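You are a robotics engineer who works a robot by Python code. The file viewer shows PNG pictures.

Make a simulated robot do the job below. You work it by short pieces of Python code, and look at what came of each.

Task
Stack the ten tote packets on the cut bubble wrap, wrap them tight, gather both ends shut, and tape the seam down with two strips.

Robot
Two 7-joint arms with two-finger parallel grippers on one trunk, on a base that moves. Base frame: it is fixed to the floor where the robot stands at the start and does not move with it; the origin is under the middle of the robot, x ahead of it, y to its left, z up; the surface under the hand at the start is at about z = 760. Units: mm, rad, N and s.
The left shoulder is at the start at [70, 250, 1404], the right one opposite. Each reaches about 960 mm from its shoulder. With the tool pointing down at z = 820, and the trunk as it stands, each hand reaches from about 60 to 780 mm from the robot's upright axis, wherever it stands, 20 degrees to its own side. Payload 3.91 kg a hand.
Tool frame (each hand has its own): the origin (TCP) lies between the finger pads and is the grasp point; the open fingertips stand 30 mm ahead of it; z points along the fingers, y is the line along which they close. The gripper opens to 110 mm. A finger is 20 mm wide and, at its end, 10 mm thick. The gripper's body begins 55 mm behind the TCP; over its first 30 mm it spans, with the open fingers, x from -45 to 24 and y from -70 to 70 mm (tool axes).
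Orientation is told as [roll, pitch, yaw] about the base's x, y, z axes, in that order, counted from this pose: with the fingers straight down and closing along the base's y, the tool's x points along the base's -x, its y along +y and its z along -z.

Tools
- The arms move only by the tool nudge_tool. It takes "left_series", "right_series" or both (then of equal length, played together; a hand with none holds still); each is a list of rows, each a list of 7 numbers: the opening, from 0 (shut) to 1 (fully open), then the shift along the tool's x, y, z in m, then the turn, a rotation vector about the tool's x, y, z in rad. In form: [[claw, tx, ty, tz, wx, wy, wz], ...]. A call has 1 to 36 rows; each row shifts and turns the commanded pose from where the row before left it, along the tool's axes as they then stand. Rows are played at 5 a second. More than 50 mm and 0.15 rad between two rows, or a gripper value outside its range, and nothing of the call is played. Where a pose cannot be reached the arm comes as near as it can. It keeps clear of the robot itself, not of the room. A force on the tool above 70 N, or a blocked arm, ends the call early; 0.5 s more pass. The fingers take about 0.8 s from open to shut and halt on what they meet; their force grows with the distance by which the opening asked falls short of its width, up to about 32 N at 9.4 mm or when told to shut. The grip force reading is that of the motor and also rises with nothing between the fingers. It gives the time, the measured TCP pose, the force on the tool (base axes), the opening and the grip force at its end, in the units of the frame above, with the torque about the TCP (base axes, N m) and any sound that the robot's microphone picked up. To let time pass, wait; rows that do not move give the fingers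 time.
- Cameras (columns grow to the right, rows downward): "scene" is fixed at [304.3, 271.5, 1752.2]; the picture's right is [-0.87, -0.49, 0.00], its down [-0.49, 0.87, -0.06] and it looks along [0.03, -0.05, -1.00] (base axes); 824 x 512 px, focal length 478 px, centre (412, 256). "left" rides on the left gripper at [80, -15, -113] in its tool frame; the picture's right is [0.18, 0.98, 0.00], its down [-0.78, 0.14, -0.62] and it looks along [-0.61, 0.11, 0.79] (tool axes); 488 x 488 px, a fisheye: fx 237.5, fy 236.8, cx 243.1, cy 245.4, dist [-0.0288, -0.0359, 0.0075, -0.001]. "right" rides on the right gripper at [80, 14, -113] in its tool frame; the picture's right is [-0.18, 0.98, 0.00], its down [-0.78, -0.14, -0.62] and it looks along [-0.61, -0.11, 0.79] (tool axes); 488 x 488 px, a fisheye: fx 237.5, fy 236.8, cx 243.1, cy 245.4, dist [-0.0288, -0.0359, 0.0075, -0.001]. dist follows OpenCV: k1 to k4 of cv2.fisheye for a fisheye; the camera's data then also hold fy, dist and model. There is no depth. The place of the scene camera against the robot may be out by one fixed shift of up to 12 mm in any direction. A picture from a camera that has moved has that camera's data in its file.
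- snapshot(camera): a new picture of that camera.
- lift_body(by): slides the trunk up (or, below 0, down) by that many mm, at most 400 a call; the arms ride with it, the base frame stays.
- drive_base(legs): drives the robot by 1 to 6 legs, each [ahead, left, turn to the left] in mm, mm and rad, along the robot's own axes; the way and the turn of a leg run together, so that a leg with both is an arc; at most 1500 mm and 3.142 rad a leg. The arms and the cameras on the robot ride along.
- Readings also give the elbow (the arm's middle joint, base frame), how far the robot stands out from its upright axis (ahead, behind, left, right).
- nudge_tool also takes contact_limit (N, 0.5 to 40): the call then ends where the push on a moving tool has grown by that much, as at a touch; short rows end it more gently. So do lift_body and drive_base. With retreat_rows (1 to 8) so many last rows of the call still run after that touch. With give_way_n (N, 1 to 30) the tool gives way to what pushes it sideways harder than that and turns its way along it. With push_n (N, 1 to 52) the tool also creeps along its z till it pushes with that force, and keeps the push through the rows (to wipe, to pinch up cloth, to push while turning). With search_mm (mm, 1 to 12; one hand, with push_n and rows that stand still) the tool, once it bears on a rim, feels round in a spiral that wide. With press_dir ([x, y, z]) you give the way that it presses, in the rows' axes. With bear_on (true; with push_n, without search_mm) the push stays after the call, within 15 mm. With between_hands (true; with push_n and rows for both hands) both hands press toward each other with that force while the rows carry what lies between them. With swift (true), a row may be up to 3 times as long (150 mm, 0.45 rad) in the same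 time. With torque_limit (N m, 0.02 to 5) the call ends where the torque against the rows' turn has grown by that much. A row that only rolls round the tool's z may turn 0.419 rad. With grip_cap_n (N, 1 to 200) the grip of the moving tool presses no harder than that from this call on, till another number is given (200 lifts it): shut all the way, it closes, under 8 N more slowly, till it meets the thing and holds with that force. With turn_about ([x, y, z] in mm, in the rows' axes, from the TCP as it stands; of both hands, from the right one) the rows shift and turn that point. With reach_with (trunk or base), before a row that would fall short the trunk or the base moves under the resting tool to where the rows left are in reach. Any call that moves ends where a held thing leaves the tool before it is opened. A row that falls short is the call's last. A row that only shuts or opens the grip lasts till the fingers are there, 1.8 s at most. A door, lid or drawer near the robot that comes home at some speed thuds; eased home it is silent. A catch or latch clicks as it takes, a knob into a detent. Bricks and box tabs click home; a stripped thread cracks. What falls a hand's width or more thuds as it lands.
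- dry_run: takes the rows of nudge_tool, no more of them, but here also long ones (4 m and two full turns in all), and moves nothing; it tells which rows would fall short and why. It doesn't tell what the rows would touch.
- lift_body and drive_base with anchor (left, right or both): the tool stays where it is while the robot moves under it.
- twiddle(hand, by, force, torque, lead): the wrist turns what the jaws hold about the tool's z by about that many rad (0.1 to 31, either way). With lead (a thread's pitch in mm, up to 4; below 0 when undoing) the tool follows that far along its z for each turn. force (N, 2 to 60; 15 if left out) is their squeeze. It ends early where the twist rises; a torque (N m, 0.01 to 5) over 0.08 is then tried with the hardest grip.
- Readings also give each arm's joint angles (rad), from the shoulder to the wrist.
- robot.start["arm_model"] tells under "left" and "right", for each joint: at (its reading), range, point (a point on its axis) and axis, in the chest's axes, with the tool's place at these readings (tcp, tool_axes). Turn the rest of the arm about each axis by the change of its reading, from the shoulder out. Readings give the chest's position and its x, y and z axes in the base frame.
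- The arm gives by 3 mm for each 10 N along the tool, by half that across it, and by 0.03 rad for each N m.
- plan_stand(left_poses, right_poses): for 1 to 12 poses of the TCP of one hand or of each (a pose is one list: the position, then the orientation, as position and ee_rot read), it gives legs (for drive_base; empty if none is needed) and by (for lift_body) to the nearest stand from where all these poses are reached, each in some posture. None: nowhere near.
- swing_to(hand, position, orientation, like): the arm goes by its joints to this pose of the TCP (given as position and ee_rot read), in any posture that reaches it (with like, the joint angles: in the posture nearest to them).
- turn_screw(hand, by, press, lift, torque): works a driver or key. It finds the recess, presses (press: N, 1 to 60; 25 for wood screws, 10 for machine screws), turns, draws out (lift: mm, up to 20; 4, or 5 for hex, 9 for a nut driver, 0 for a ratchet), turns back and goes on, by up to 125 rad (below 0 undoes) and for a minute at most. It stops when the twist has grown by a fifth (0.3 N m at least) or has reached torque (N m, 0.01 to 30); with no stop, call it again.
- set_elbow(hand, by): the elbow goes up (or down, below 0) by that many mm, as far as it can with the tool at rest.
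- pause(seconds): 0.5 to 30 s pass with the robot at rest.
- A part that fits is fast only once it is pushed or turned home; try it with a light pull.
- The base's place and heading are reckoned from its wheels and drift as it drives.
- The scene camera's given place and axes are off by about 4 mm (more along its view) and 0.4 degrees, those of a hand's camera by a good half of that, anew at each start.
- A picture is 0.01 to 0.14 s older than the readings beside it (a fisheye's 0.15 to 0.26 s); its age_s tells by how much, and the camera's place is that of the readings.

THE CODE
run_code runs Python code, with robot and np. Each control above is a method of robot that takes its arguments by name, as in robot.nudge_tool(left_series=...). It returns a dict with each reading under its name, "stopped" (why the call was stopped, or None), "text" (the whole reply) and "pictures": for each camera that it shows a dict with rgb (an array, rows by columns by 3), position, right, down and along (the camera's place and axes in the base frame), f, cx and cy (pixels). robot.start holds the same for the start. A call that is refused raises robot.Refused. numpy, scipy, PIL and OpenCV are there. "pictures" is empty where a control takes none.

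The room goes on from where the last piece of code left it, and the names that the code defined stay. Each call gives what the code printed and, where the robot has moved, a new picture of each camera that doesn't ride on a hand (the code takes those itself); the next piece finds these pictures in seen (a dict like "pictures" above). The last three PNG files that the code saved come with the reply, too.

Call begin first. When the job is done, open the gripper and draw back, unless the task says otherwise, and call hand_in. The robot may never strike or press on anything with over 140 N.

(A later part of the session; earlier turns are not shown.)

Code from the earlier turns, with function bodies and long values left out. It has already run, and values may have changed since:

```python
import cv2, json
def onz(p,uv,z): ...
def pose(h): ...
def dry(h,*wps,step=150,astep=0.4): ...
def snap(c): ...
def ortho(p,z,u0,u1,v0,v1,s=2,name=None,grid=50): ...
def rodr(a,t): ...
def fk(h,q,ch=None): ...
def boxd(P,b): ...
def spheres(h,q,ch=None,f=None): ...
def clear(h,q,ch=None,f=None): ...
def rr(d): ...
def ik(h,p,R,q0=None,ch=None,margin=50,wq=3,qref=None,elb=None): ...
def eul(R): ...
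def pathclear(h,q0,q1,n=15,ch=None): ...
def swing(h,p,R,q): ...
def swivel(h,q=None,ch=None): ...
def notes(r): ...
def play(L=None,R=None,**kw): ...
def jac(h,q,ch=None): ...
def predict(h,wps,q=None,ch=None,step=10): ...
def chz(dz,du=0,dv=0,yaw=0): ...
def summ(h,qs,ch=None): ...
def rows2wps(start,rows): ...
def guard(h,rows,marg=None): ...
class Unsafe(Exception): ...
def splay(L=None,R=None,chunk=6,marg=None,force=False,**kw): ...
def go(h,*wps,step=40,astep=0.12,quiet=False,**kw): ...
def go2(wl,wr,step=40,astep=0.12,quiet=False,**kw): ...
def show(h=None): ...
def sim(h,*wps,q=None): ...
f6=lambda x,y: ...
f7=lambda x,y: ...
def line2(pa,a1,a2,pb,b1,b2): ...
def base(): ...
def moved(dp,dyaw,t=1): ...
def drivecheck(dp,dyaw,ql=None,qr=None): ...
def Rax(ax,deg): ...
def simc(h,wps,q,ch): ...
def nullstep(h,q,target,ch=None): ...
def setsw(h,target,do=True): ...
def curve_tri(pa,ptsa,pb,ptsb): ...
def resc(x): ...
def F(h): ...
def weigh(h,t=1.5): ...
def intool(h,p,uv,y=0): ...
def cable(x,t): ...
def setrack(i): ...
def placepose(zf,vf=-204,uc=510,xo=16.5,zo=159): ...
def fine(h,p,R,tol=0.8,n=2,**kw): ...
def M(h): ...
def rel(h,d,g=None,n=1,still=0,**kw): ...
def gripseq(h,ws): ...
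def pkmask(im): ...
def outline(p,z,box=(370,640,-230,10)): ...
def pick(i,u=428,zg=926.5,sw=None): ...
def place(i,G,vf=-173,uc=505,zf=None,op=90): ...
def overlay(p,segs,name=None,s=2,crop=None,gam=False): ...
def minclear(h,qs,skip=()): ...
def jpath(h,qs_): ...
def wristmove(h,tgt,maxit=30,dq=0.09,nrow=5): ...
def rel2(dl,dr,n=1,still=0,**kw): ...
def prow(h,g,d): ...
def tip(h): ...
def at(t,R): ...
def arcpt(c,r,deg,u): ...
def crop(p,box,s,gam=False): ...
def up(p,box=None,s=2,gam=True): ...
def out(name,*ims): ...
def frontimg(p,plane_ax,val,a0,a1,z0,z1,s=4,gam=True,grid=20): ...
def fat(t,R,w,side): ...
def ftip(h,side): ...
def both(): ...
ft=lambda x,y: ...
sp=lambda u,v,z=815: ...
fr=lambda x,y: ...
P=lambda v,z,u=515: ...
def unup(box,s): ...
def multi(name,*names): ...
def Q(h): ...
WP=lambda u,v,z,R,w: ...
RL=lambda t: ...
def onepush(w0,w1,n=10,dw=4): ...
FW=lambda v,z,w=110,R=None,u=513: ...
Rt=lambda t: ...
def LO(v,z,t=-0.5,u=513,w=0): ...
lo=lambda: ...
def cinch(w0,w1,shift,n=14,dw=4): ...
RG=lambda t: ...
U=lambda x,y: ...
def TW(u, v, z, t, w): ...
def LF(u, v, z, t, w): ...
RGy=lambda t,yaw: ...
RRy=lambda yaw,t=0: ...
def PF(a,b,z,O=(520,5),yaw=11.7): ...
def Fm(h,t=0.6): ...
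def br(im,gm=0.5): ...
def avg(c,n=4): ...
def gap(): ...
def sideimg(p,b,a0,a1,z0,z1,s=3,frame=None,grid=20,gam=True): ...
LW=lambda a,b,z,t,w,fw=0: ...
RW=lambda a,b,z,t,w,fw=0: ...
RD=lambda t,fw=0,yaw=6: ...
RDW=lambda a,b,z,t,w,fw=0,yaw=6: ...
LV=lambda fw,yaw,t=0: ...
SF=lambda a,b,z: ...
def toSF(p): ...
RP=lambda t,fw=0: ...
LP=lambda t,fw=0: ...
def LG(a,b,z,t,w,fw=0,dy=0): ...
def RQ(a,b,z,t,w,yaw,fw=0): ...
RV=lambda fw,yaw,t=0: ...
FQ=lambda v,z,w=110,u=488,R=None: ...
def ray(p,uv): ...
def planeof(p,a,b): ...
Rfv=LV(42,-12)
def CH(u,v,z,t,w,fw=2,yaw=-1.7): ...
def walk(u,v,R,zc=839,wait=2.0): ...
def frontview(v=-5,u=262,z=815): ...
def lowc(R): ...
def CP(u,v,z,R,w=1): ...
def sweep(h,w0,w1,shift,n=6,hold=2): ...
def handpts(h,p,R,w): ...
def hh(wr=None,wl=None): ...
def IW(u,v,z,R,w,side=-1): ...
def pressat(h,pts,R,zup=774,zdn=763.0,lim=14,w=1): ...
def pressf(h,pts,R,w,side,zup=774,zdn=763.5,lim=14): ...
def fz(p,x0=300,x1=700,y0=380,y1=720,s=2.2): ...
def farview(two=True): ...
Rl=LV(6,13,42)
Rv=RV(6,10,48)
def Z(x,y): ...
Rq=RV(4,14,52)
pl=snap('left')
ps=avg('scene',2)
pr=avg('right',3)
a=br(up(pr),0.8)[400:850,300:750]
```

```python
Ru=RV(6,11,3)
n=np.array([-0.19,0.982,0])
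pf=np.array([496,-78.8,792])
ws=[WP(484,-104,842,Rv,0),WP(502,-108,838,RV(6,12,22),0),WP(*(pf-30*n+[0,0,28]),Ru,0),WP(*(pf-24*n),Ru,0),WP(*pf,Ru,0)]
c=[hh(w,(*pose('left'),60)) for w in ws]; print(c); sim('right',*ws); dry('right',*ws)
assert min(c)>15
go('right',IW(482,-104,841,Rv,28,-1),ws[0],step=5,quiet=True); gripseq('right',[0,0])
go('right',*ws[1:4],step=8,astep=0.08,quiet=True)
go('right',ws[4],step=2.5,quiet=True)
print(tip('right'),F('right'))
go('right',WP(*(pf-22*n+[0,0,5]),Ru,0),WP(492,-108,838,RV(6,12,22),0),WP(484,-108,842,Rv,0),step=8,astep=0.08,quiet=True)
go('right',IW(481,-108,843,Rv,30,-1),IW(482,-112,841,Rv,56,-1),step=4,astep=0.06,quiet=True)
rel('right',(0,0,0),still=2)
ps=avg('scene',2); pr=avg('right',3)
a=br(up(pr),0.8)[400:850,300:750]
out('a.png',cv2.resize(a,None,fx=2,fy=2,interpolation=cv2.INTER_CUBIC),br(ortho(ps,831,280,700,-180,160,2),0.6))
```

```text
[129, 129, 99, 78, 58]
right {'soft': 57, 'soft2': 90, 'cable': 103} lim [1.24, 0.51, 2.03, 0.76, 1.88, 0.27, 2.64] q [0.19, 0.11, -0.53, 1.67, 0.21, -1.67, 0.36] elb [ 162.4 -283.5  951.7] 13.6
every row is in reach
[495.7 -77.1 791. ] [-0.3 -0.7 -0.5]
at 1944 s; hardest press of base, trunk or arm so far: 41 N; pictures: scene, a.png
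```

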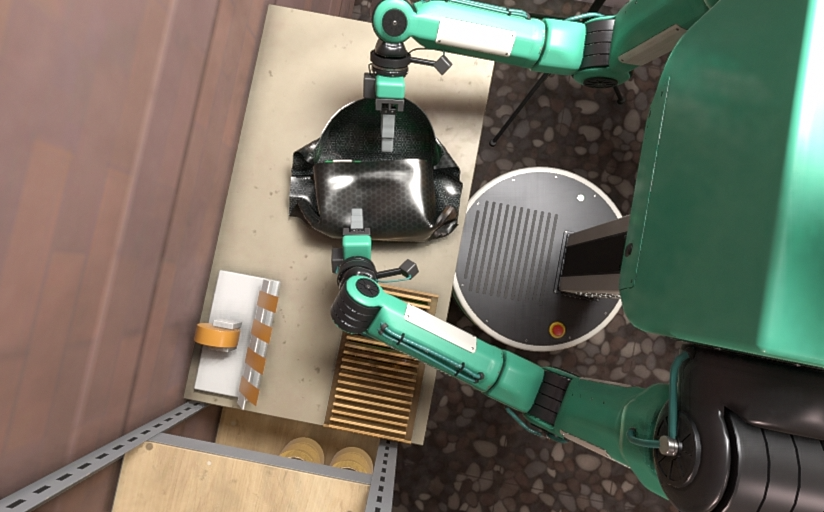

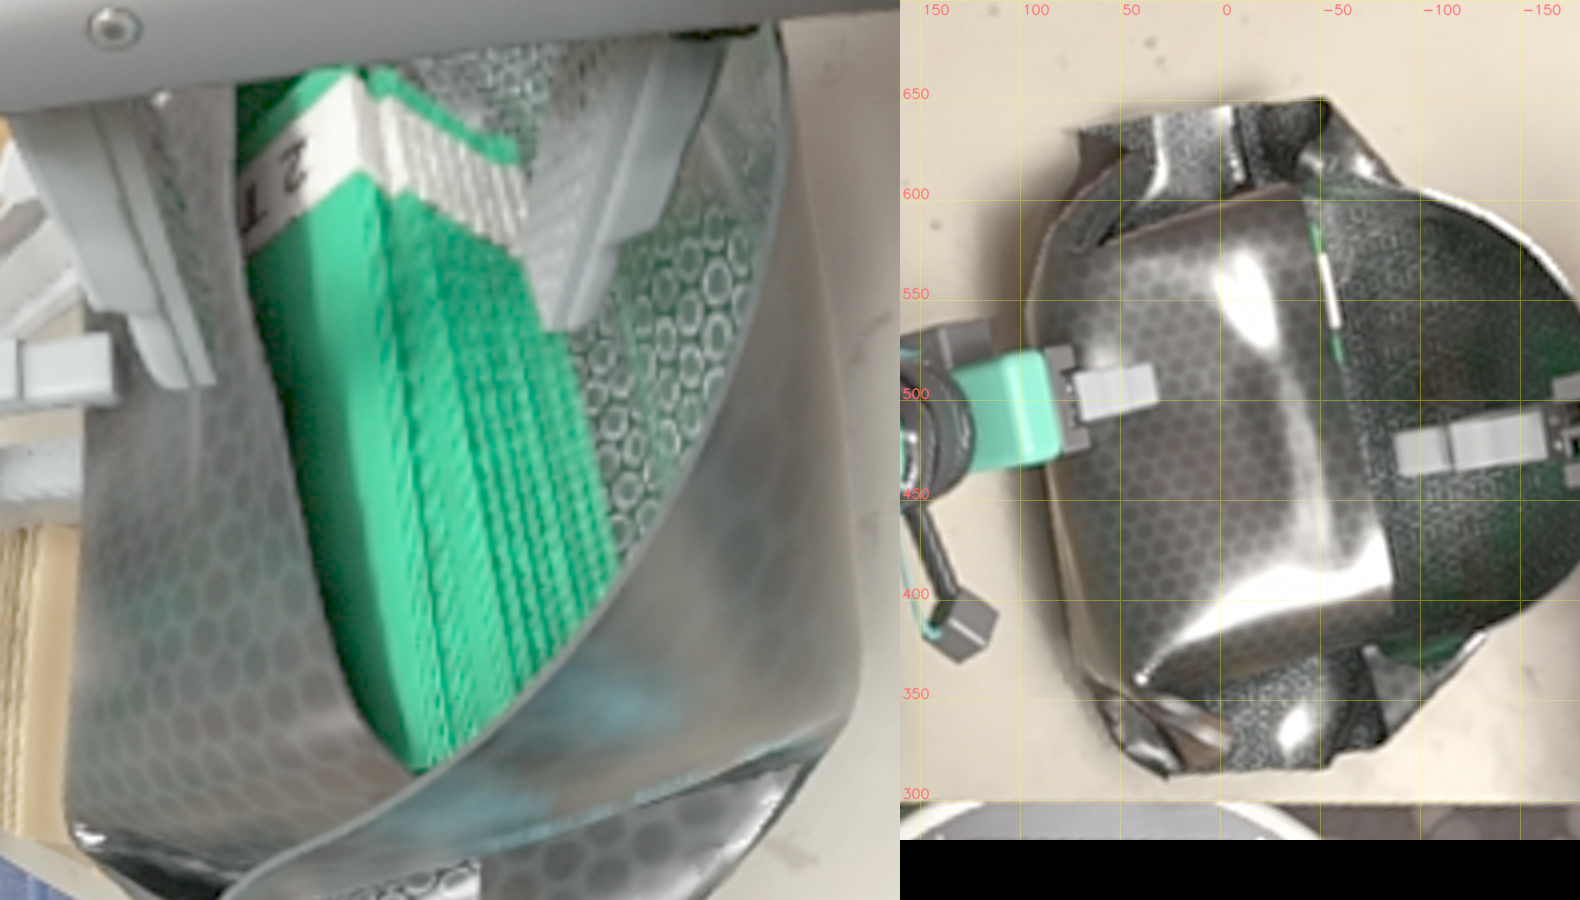

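```python
Rh=RV(6,11,15)
go('right',IW(482,-112,841,Rv,28,-1),WP(484,-112,843,Rv,0),step=5,quiet=True); gripseq('right',[0,0])
ws=[WP(510,-108,848,RV(6,11,28),0),WP(560,-100,852,Rh,0),WP(600,-80,853,Rh,0),WP(624,-58,853,Rh,0)]
print([hh(w,(*pose('left'),60)) for w in ws]); sim('right',*ws)
go('right',*ws,step=10,astep=0.08,quiet=True)
ps=avg('scene',2); pl=snap('left'); pr=snap('right')
out('a.png',br(up(pl),0.7)[300:950,100:950],br(up(pr),0.7)[300:950,0:800])
out('b.png',br(ortho(ps,840,280,700,-180,160,2),0.6))
```

```text
[131, 131, 125, 115]
right {'soft': 52, 'soft2': 90, 'cable': 89} lim [1.25, 0.44, 2.16, 0.8, 1.86, 0.29, 2.76] q [0.5, 0.03, -0.41, 1.36, 0.46, -1.65, 0.23] elb [ 276.  -256.5  997.4] 13.9
at 1952 s; hardest press of base, trunk or arm so far: 41 N; pictures: scene, a.png, b.png
```

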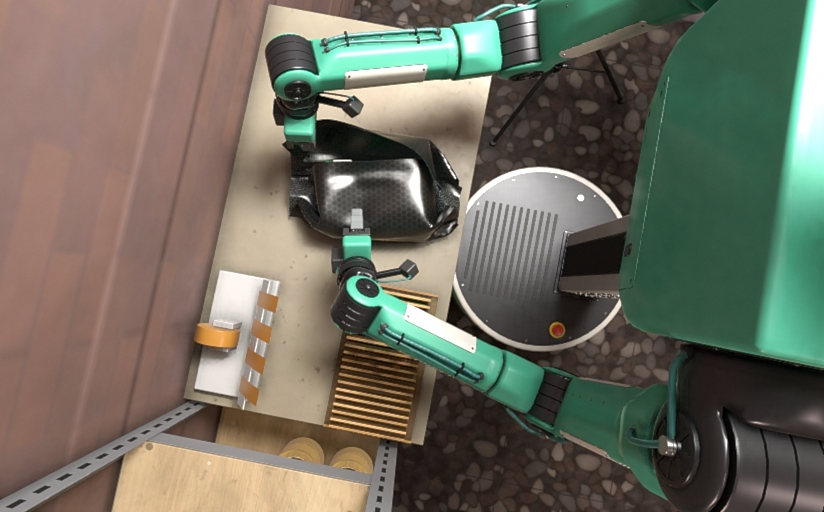

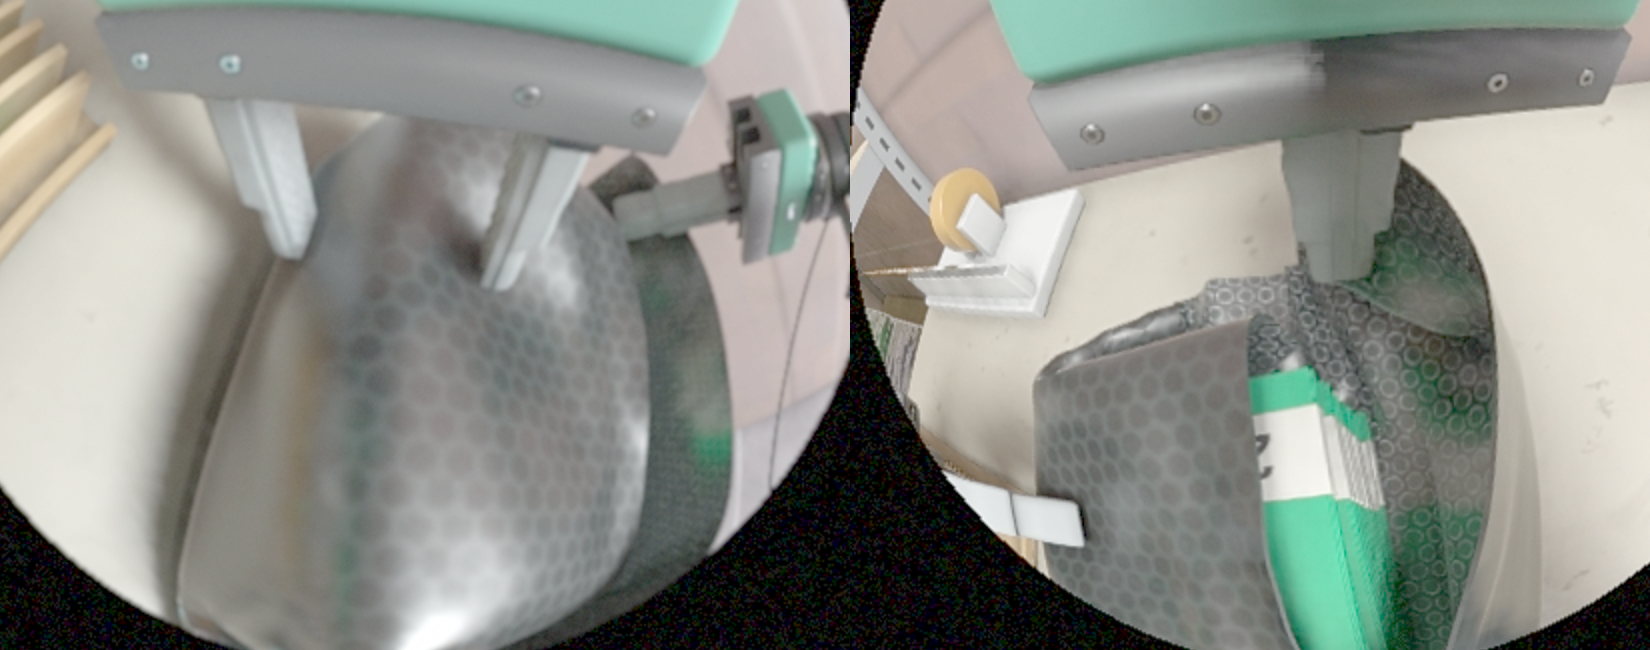

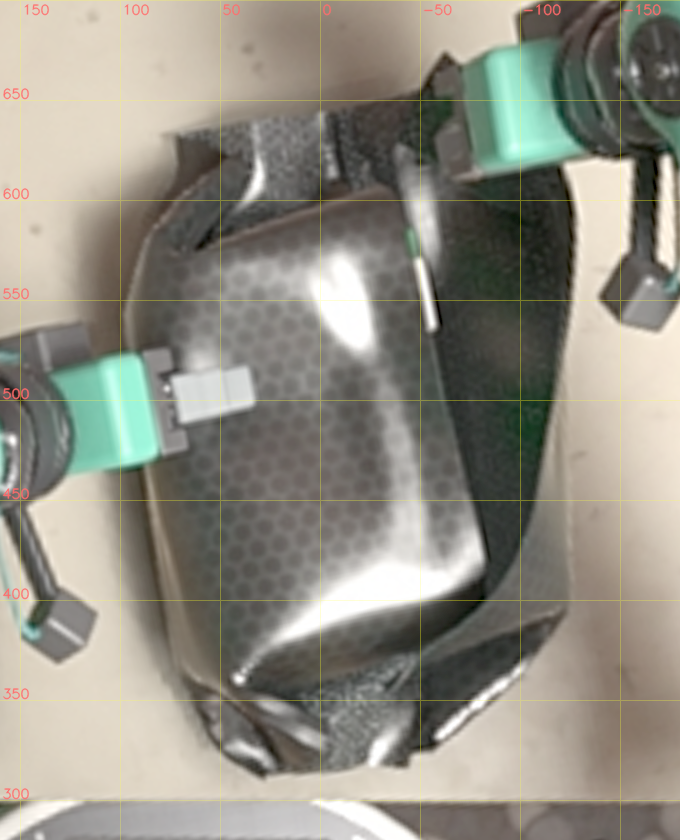

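```python
go('right',WP(624,-38,853,Rh,0),step=5,quiet=True)
pr0=snap('right')
go('right',WP(622,-12,853,Rh,0),step=5,quiet=True)
ps=avg('scene',2); pl=snap('left'); pr=snap('right')
out('a.png',br(up(pr0),0.7)[300:950,0:800],br(up(pr),0.7)[300:950,0:800])
out('b.png',br(ortho(ps,840,280,700,-180,160,2),0.6),br(up(pl),0.7)[300:950,300:950])
```

```text
at 1956 s; hardest press of base, trunk or arm so far: 41 N; pictures: scene, a.png, b.png
```

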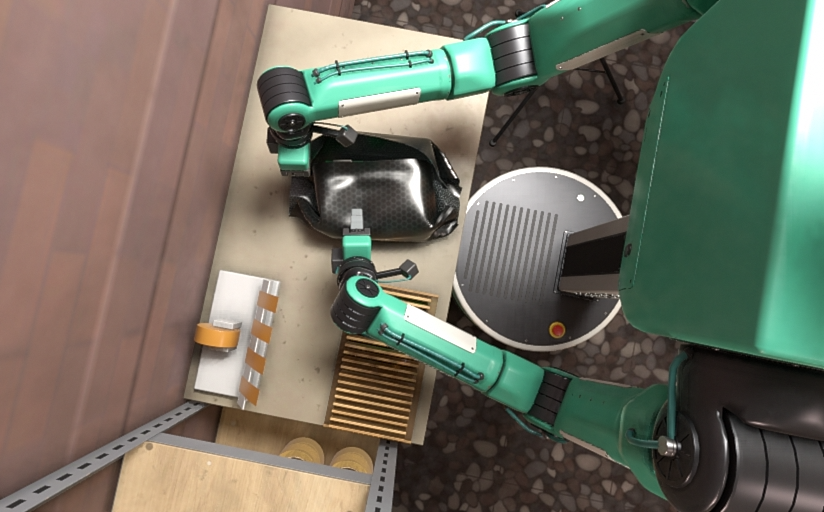

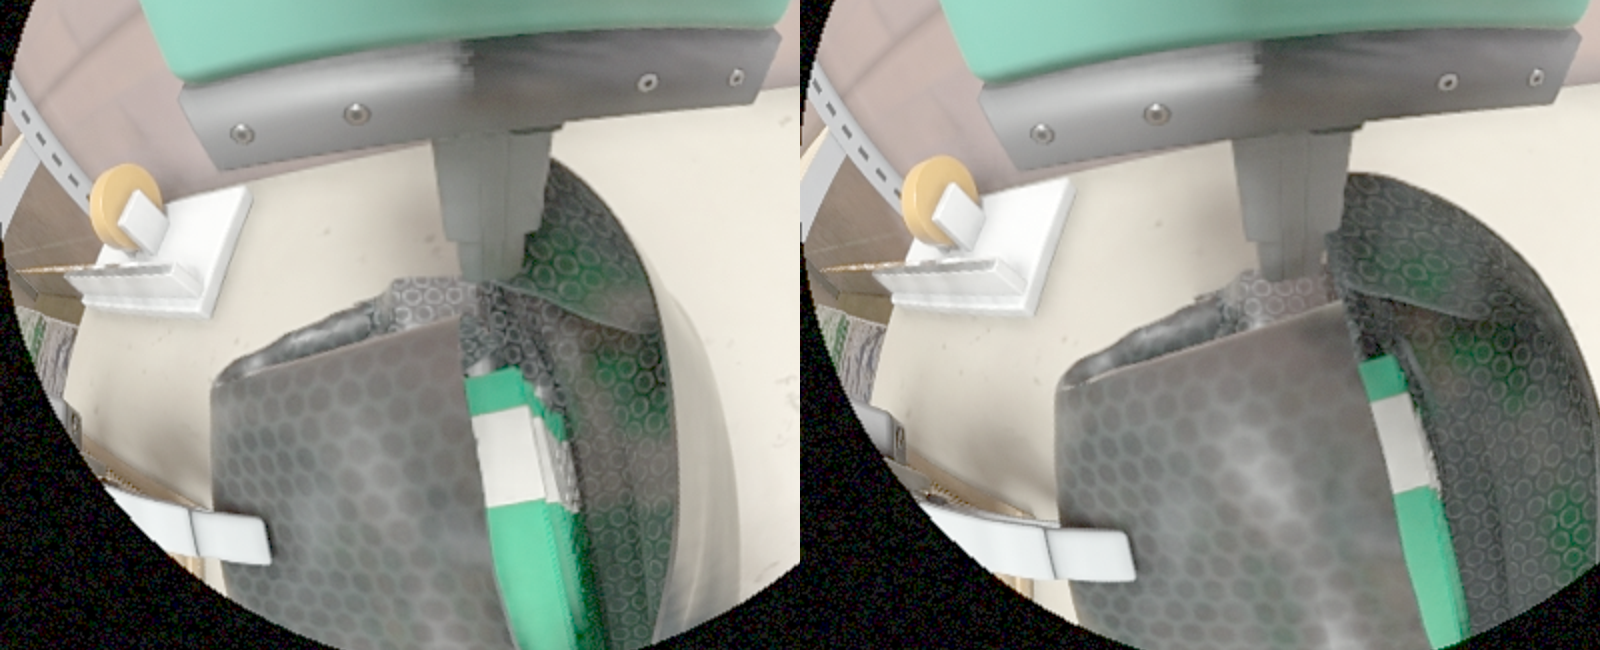

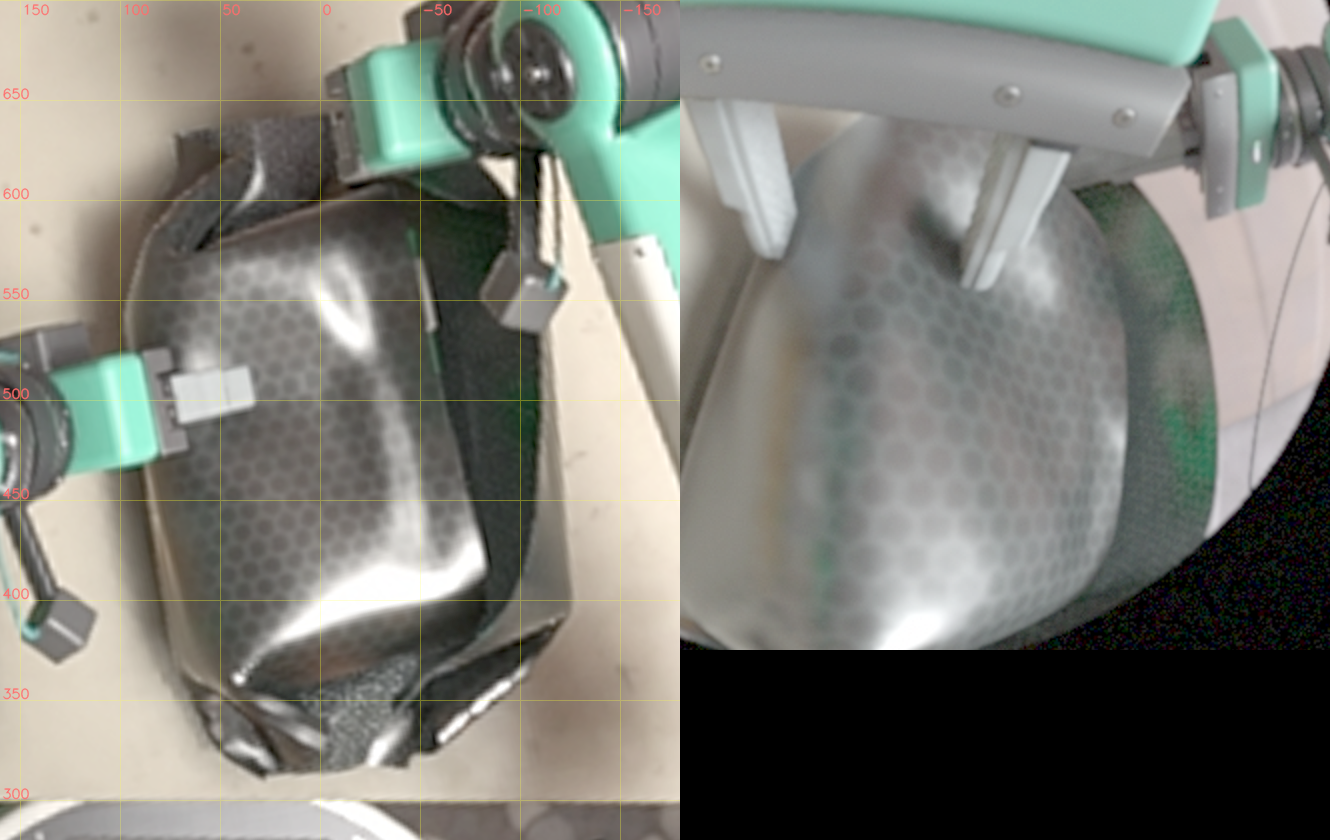

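```python
go('right',WP(620,8,858,Rh,0),WP(620,15,885,Rh,0),WP(620,12,925,Rh,0),step=7,quiet=True)
pr0=snap('right')
go('right',WP(600,-110,930,RV(10,13,28),0),step=25,quiet=True)
ps=avg('scene',2); pl=snap('left'); pr=snap('right')
out('a.png',br(up(pr0),0.7)[300:976,0:800],br(up(pr),0.7)[300:976,0:800])
out('b.png',br(ortho(ps,840,280,700,-180,160,2),0.6),br(up(pl),0.7)[300:950,300:950])
show('right')
```

```text
right p [ 597.2 -123.8  957.8] z [0.04, 0.49, -0.87] y [-0.28, 0.84, 0.46] F [-0.2  0.2 -0.4] w 0.0 gf 25.0 elb [ 247.7 -292.4  984.1] sw 11.4 q [0.42, 0.12, -0.2, 1.62, 0.71, -1.8, 0.13] {'soft': 72}
at 1961 s; hardest press of base, trunk or arm so far: 41 N; pictures: scene, a.png, b.png
```

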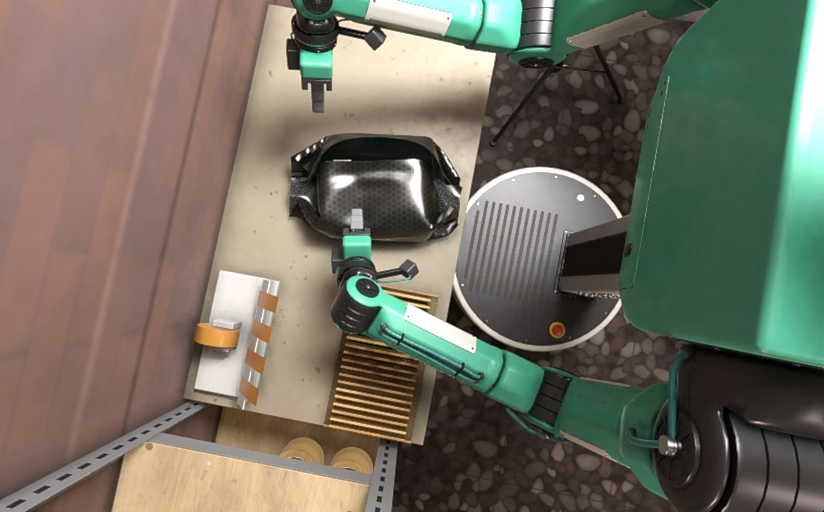

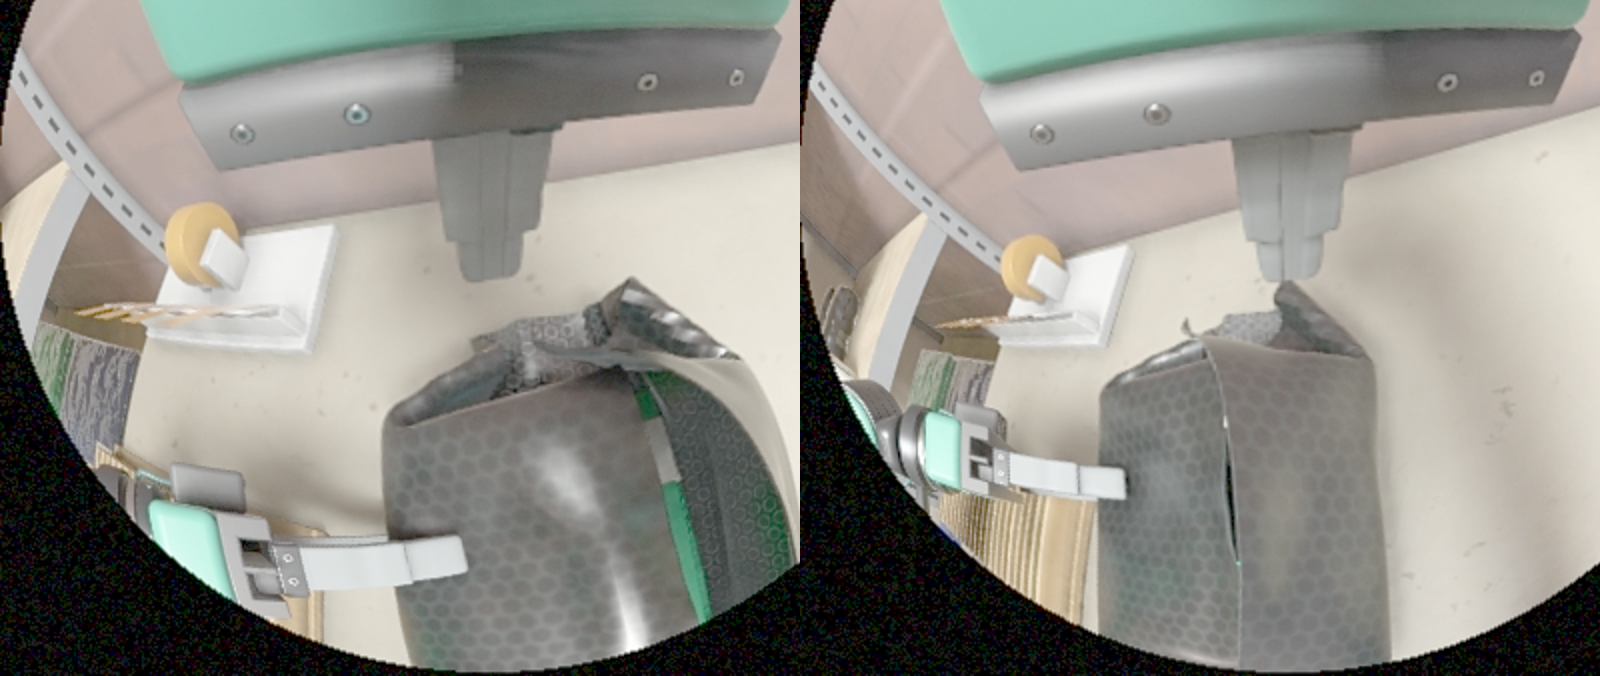

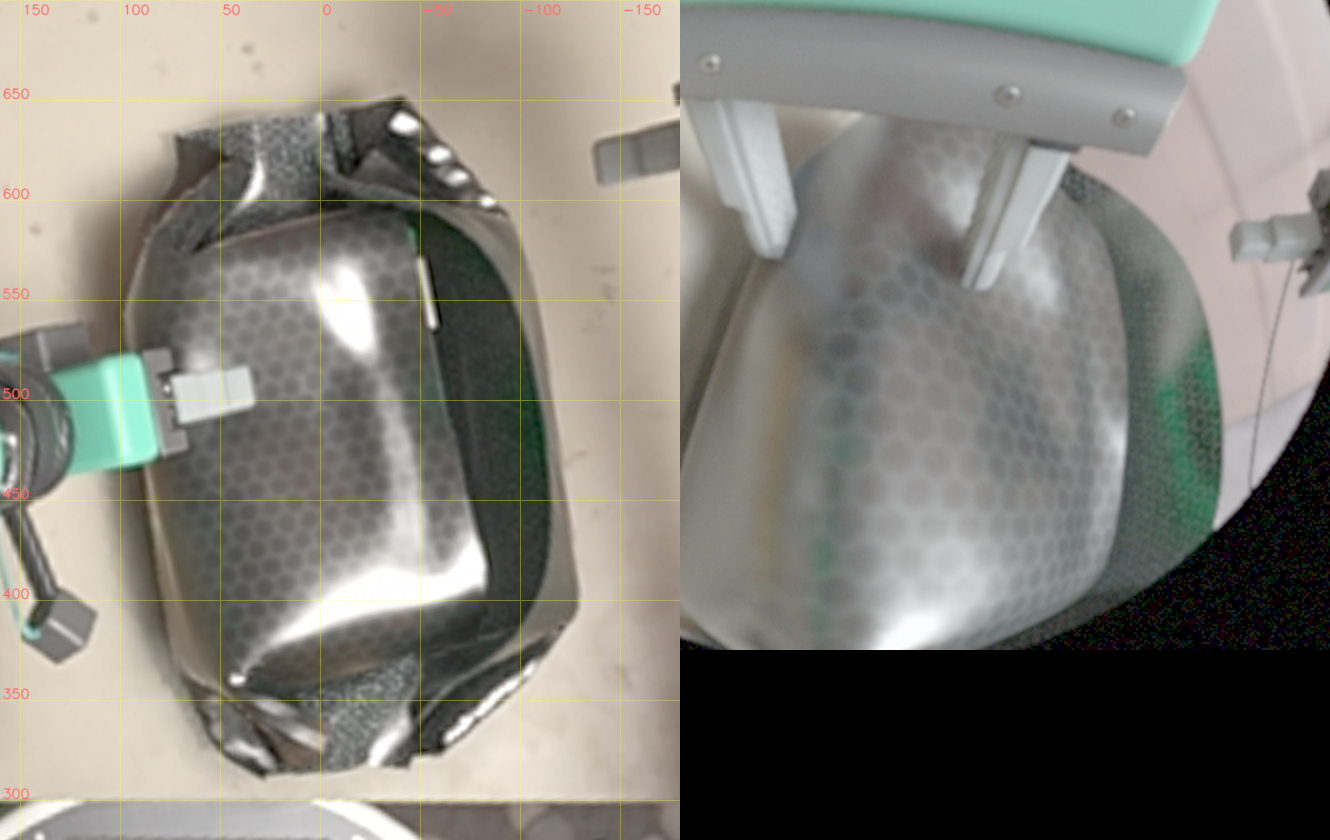

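```python
Rl2=LV(6,11,32)
go('left',IW(503,87,803,LV(6,12,37),67,1),IW(503,81,803,Rl2,75,1),step=3,astep=0.04,quiet=True)
rel('left',(0,0,0),still=1)
print(ftip('left',1),ftip('left',-1),F('left'))
Rs=RV(6,11,50)
ws=[WP(540,-150,905,Rs,55),IW(500,-122,875,Rs,55,1)]
sim('right',*ws)
go('right',*ws,step=20,quiet=True); show('right')
ps=avg('scene',2); pl=snap('left'); pr=snap('right')
out('a.png',br(up(pl),0.7)[300:950,100:950],br(up(pr),0.7)[300:950,0:800])
out('b.png',br(ortho(ps,840,280,700,-180,160,2),0.6))
```

```text
[502.1  79.4 804.2] [510.4  15.8 843.8] [-0.8  1.1 -0.5]
right {'soft': 66, 'soft2': 91, 'cable': 63} lim [1.32, 0.51, 2.36, 0.89, 1.82, 0.16, 2.87] q [0.17, 0.12, 0.02, 1.57, 1.01, -1.77, -0.08] elb [ 155.4 -299.   950.7] 8.2
right p [ 507.4 -161.7  874.2] z [-0.08, 0.76, -0.64] y [-0.2, 0.62, 0.76] F [ 0.8 -0.2  0. ] w 55.3 gf 0.1 elb [ 153.1 -334.5  958.9] sw 16.4 q [0.16, 0.22, -0.09, 1.59, 1.11, -1.68, -0.02] {'soft': 47, 'cable': 67}
at 1967 s; hardest press of base, trunk or arm so far: 41 N; pictures: scene, a.png, b.png
```

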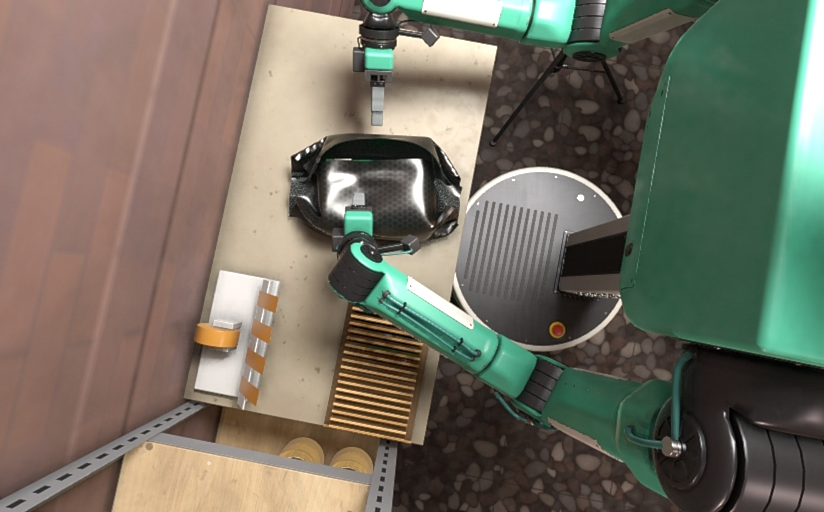

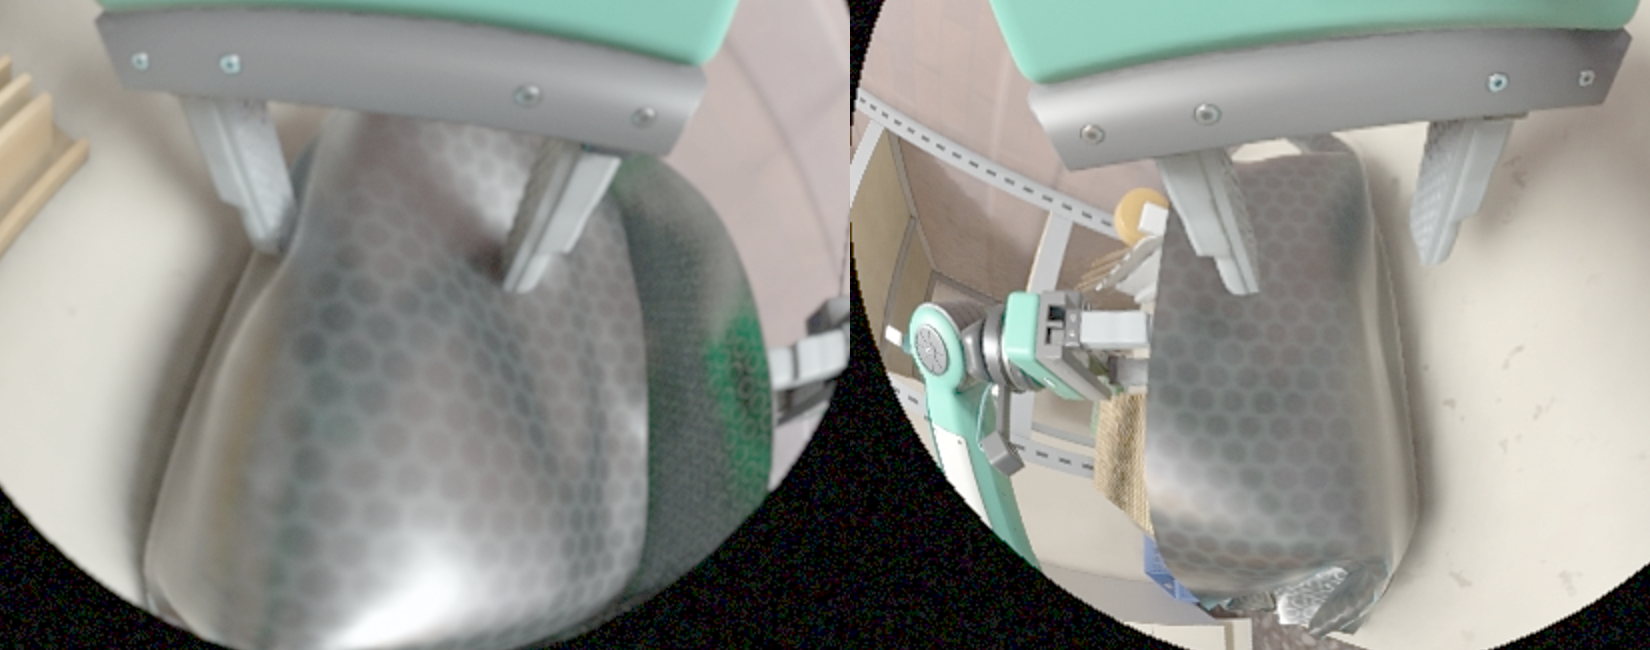

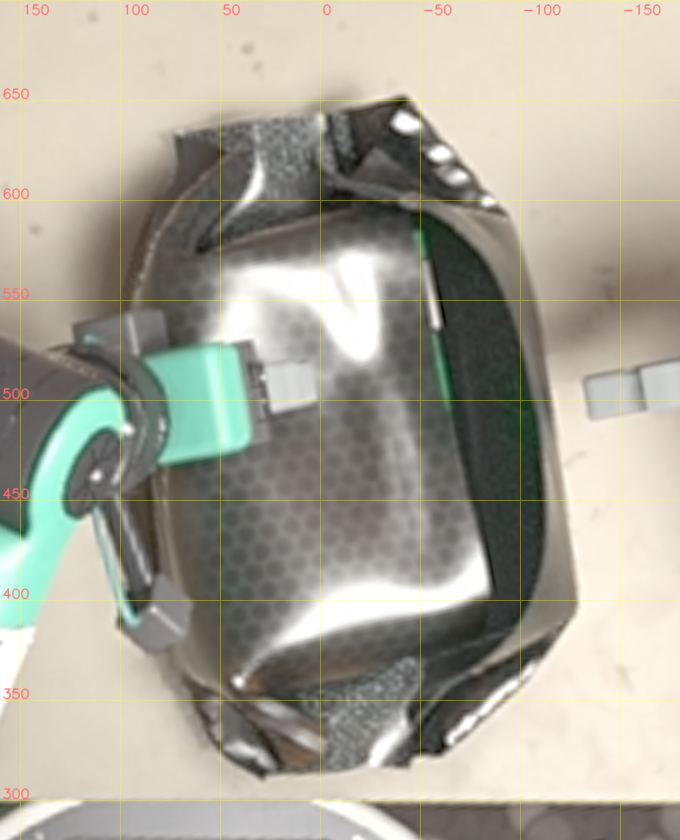

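```python
go('right',IW(494,-88,872,Rs,55,1),IW(488,-62,860,Rs,55,1),step=6,quiet=True)
ps1=avg('scene',2); pl0=snap('left')
go('right',IW(483,-41,847,Rs,55,1),step=4,quiet=True)
print(ftip('right',1),ftip('right',-1),F('right'))
ps=avg('scene',2); pl=snap('left')
out('a.png',br(up(pl0),0.7)[300:950,100:950],br(up(pl),0.7)[300:950,100:950])
out('b.png',br(ortho(ps1,840,280,700,-150,160,2),0.6),br(ortho(ps,840,280,700,-150,160,2),0.6))
```

```text
[483.3 -40.6 846.7] [494.6 -74.6 804.5] [-0.6 -0.4  0.4]
at 1973 s; hardest press of base, trunk or arm so far: 41 N; pictures: scene, a.png, b.png
```

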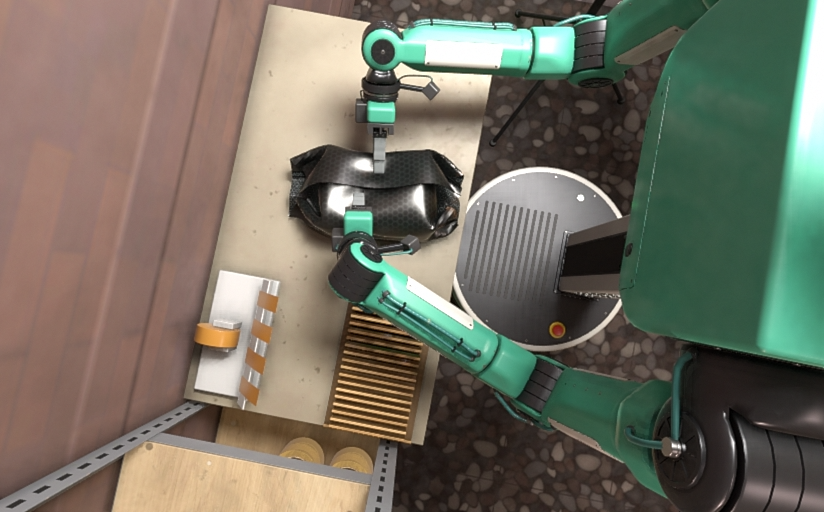

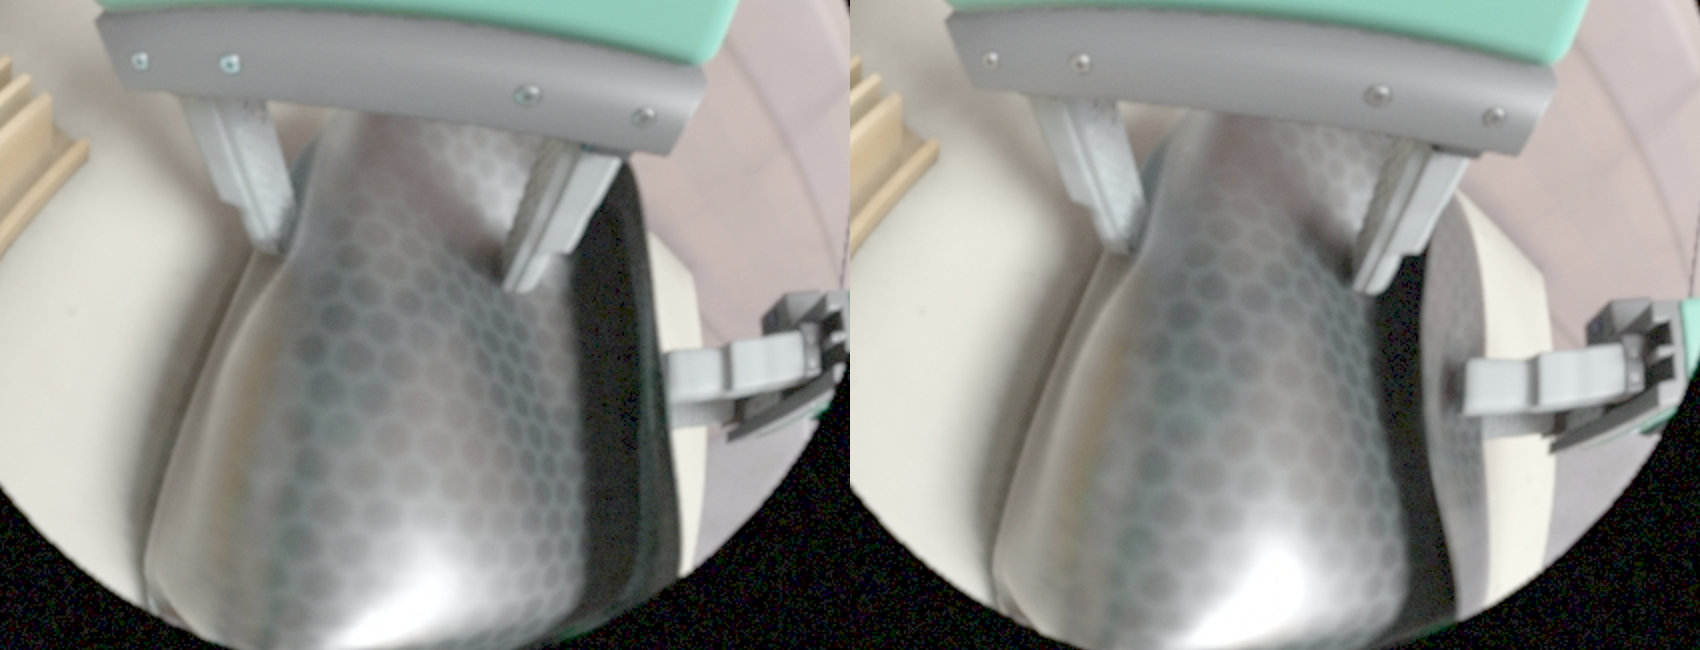

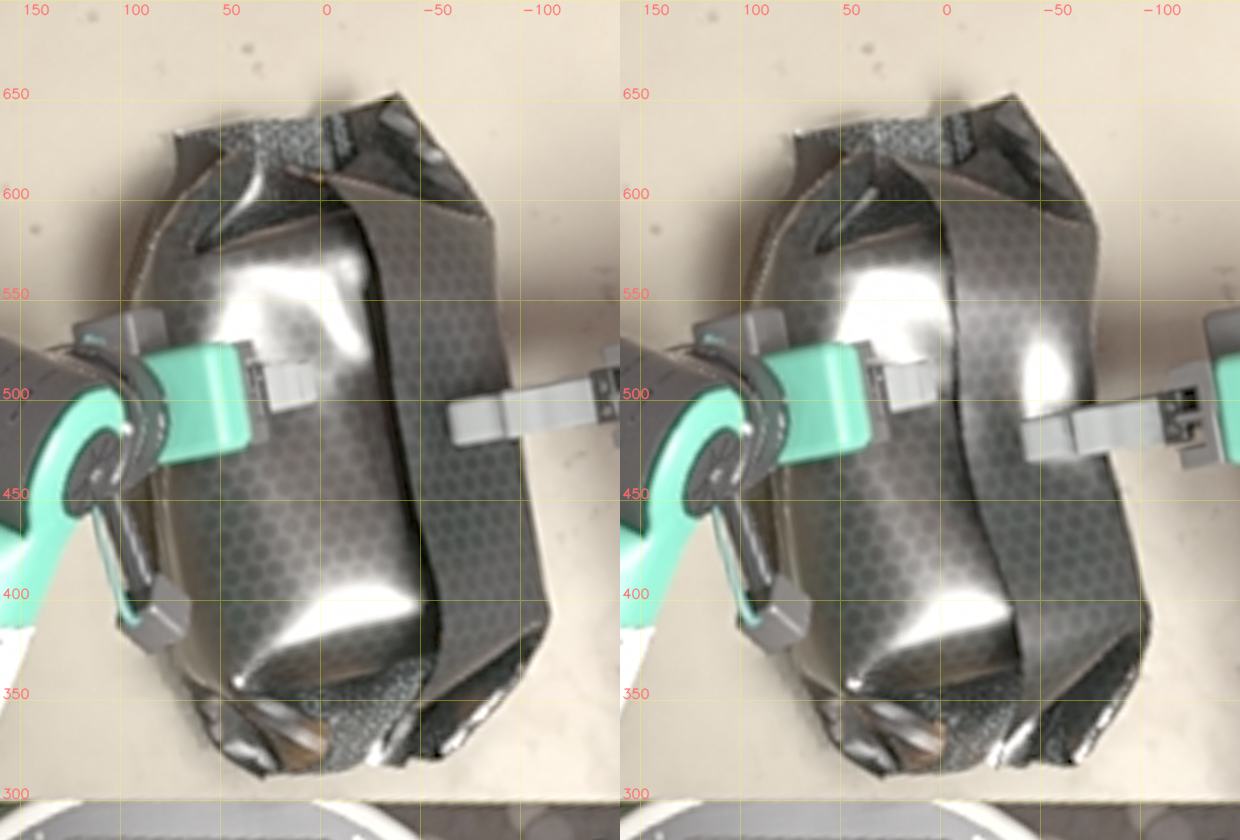

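```python
Rs2=RV(6,11,42)
go('right',IW(481,-26,843,Rs2,63,1),step=3,astep=0.03,quiet=True)
rel('right',(0,0,0),still=1)
print(ftip('right',1),ftip('right',-1),F('right'))
wr=(*pose('right'),63)
go('left',IW(500,100,830,Rl2,75,1),IW(495,130,865,Rl2,75,1),step=8,quiet=True)
ps=avg('scene',2)
go('left',WP(420,110,890,LV(15,5,8),110),WP(330,60,885,LV(26,-3,0),110),quiet=True)
setsw('left',36)
go('left',WP(262,0,850,Rfv,110),quiet=True)
p1=avg('left',2)
go('left',WP(255,-10,800,LV(48,-12),110))
p2=avg('left',2); ps2=avg('scene',2)
out('a.png',fz(p1),fz(p2))
out('b.png',br(ortho(ps,840,280,700,-150,160,2),0.6),br(ortho(ps2,840,280,700,-150,160,2),0.6))
```

```text
[481.6 -26.6 844. ] [495.2 -71.8 802. ] [-0.1 -0.8 -0.8]
left swivel 36.1 dz 44.0
left p [233.7  -6.  819.8] z [0.73, -0.15, -0.67] y [0.2, 0.98, -0.0] F [ 0.3 -0.3 -1.1] w 110.0 gf 0.0 elb [136.3 390.9 971. ] sw 15.4 q [0.19, 0.41, -1.71, 1.99, -0.71, -1.51, 1.53] {}
at 1984 s; hardest press of base, trunk or arm so far: 41 N; pictures: scene, a.png, b.png
```

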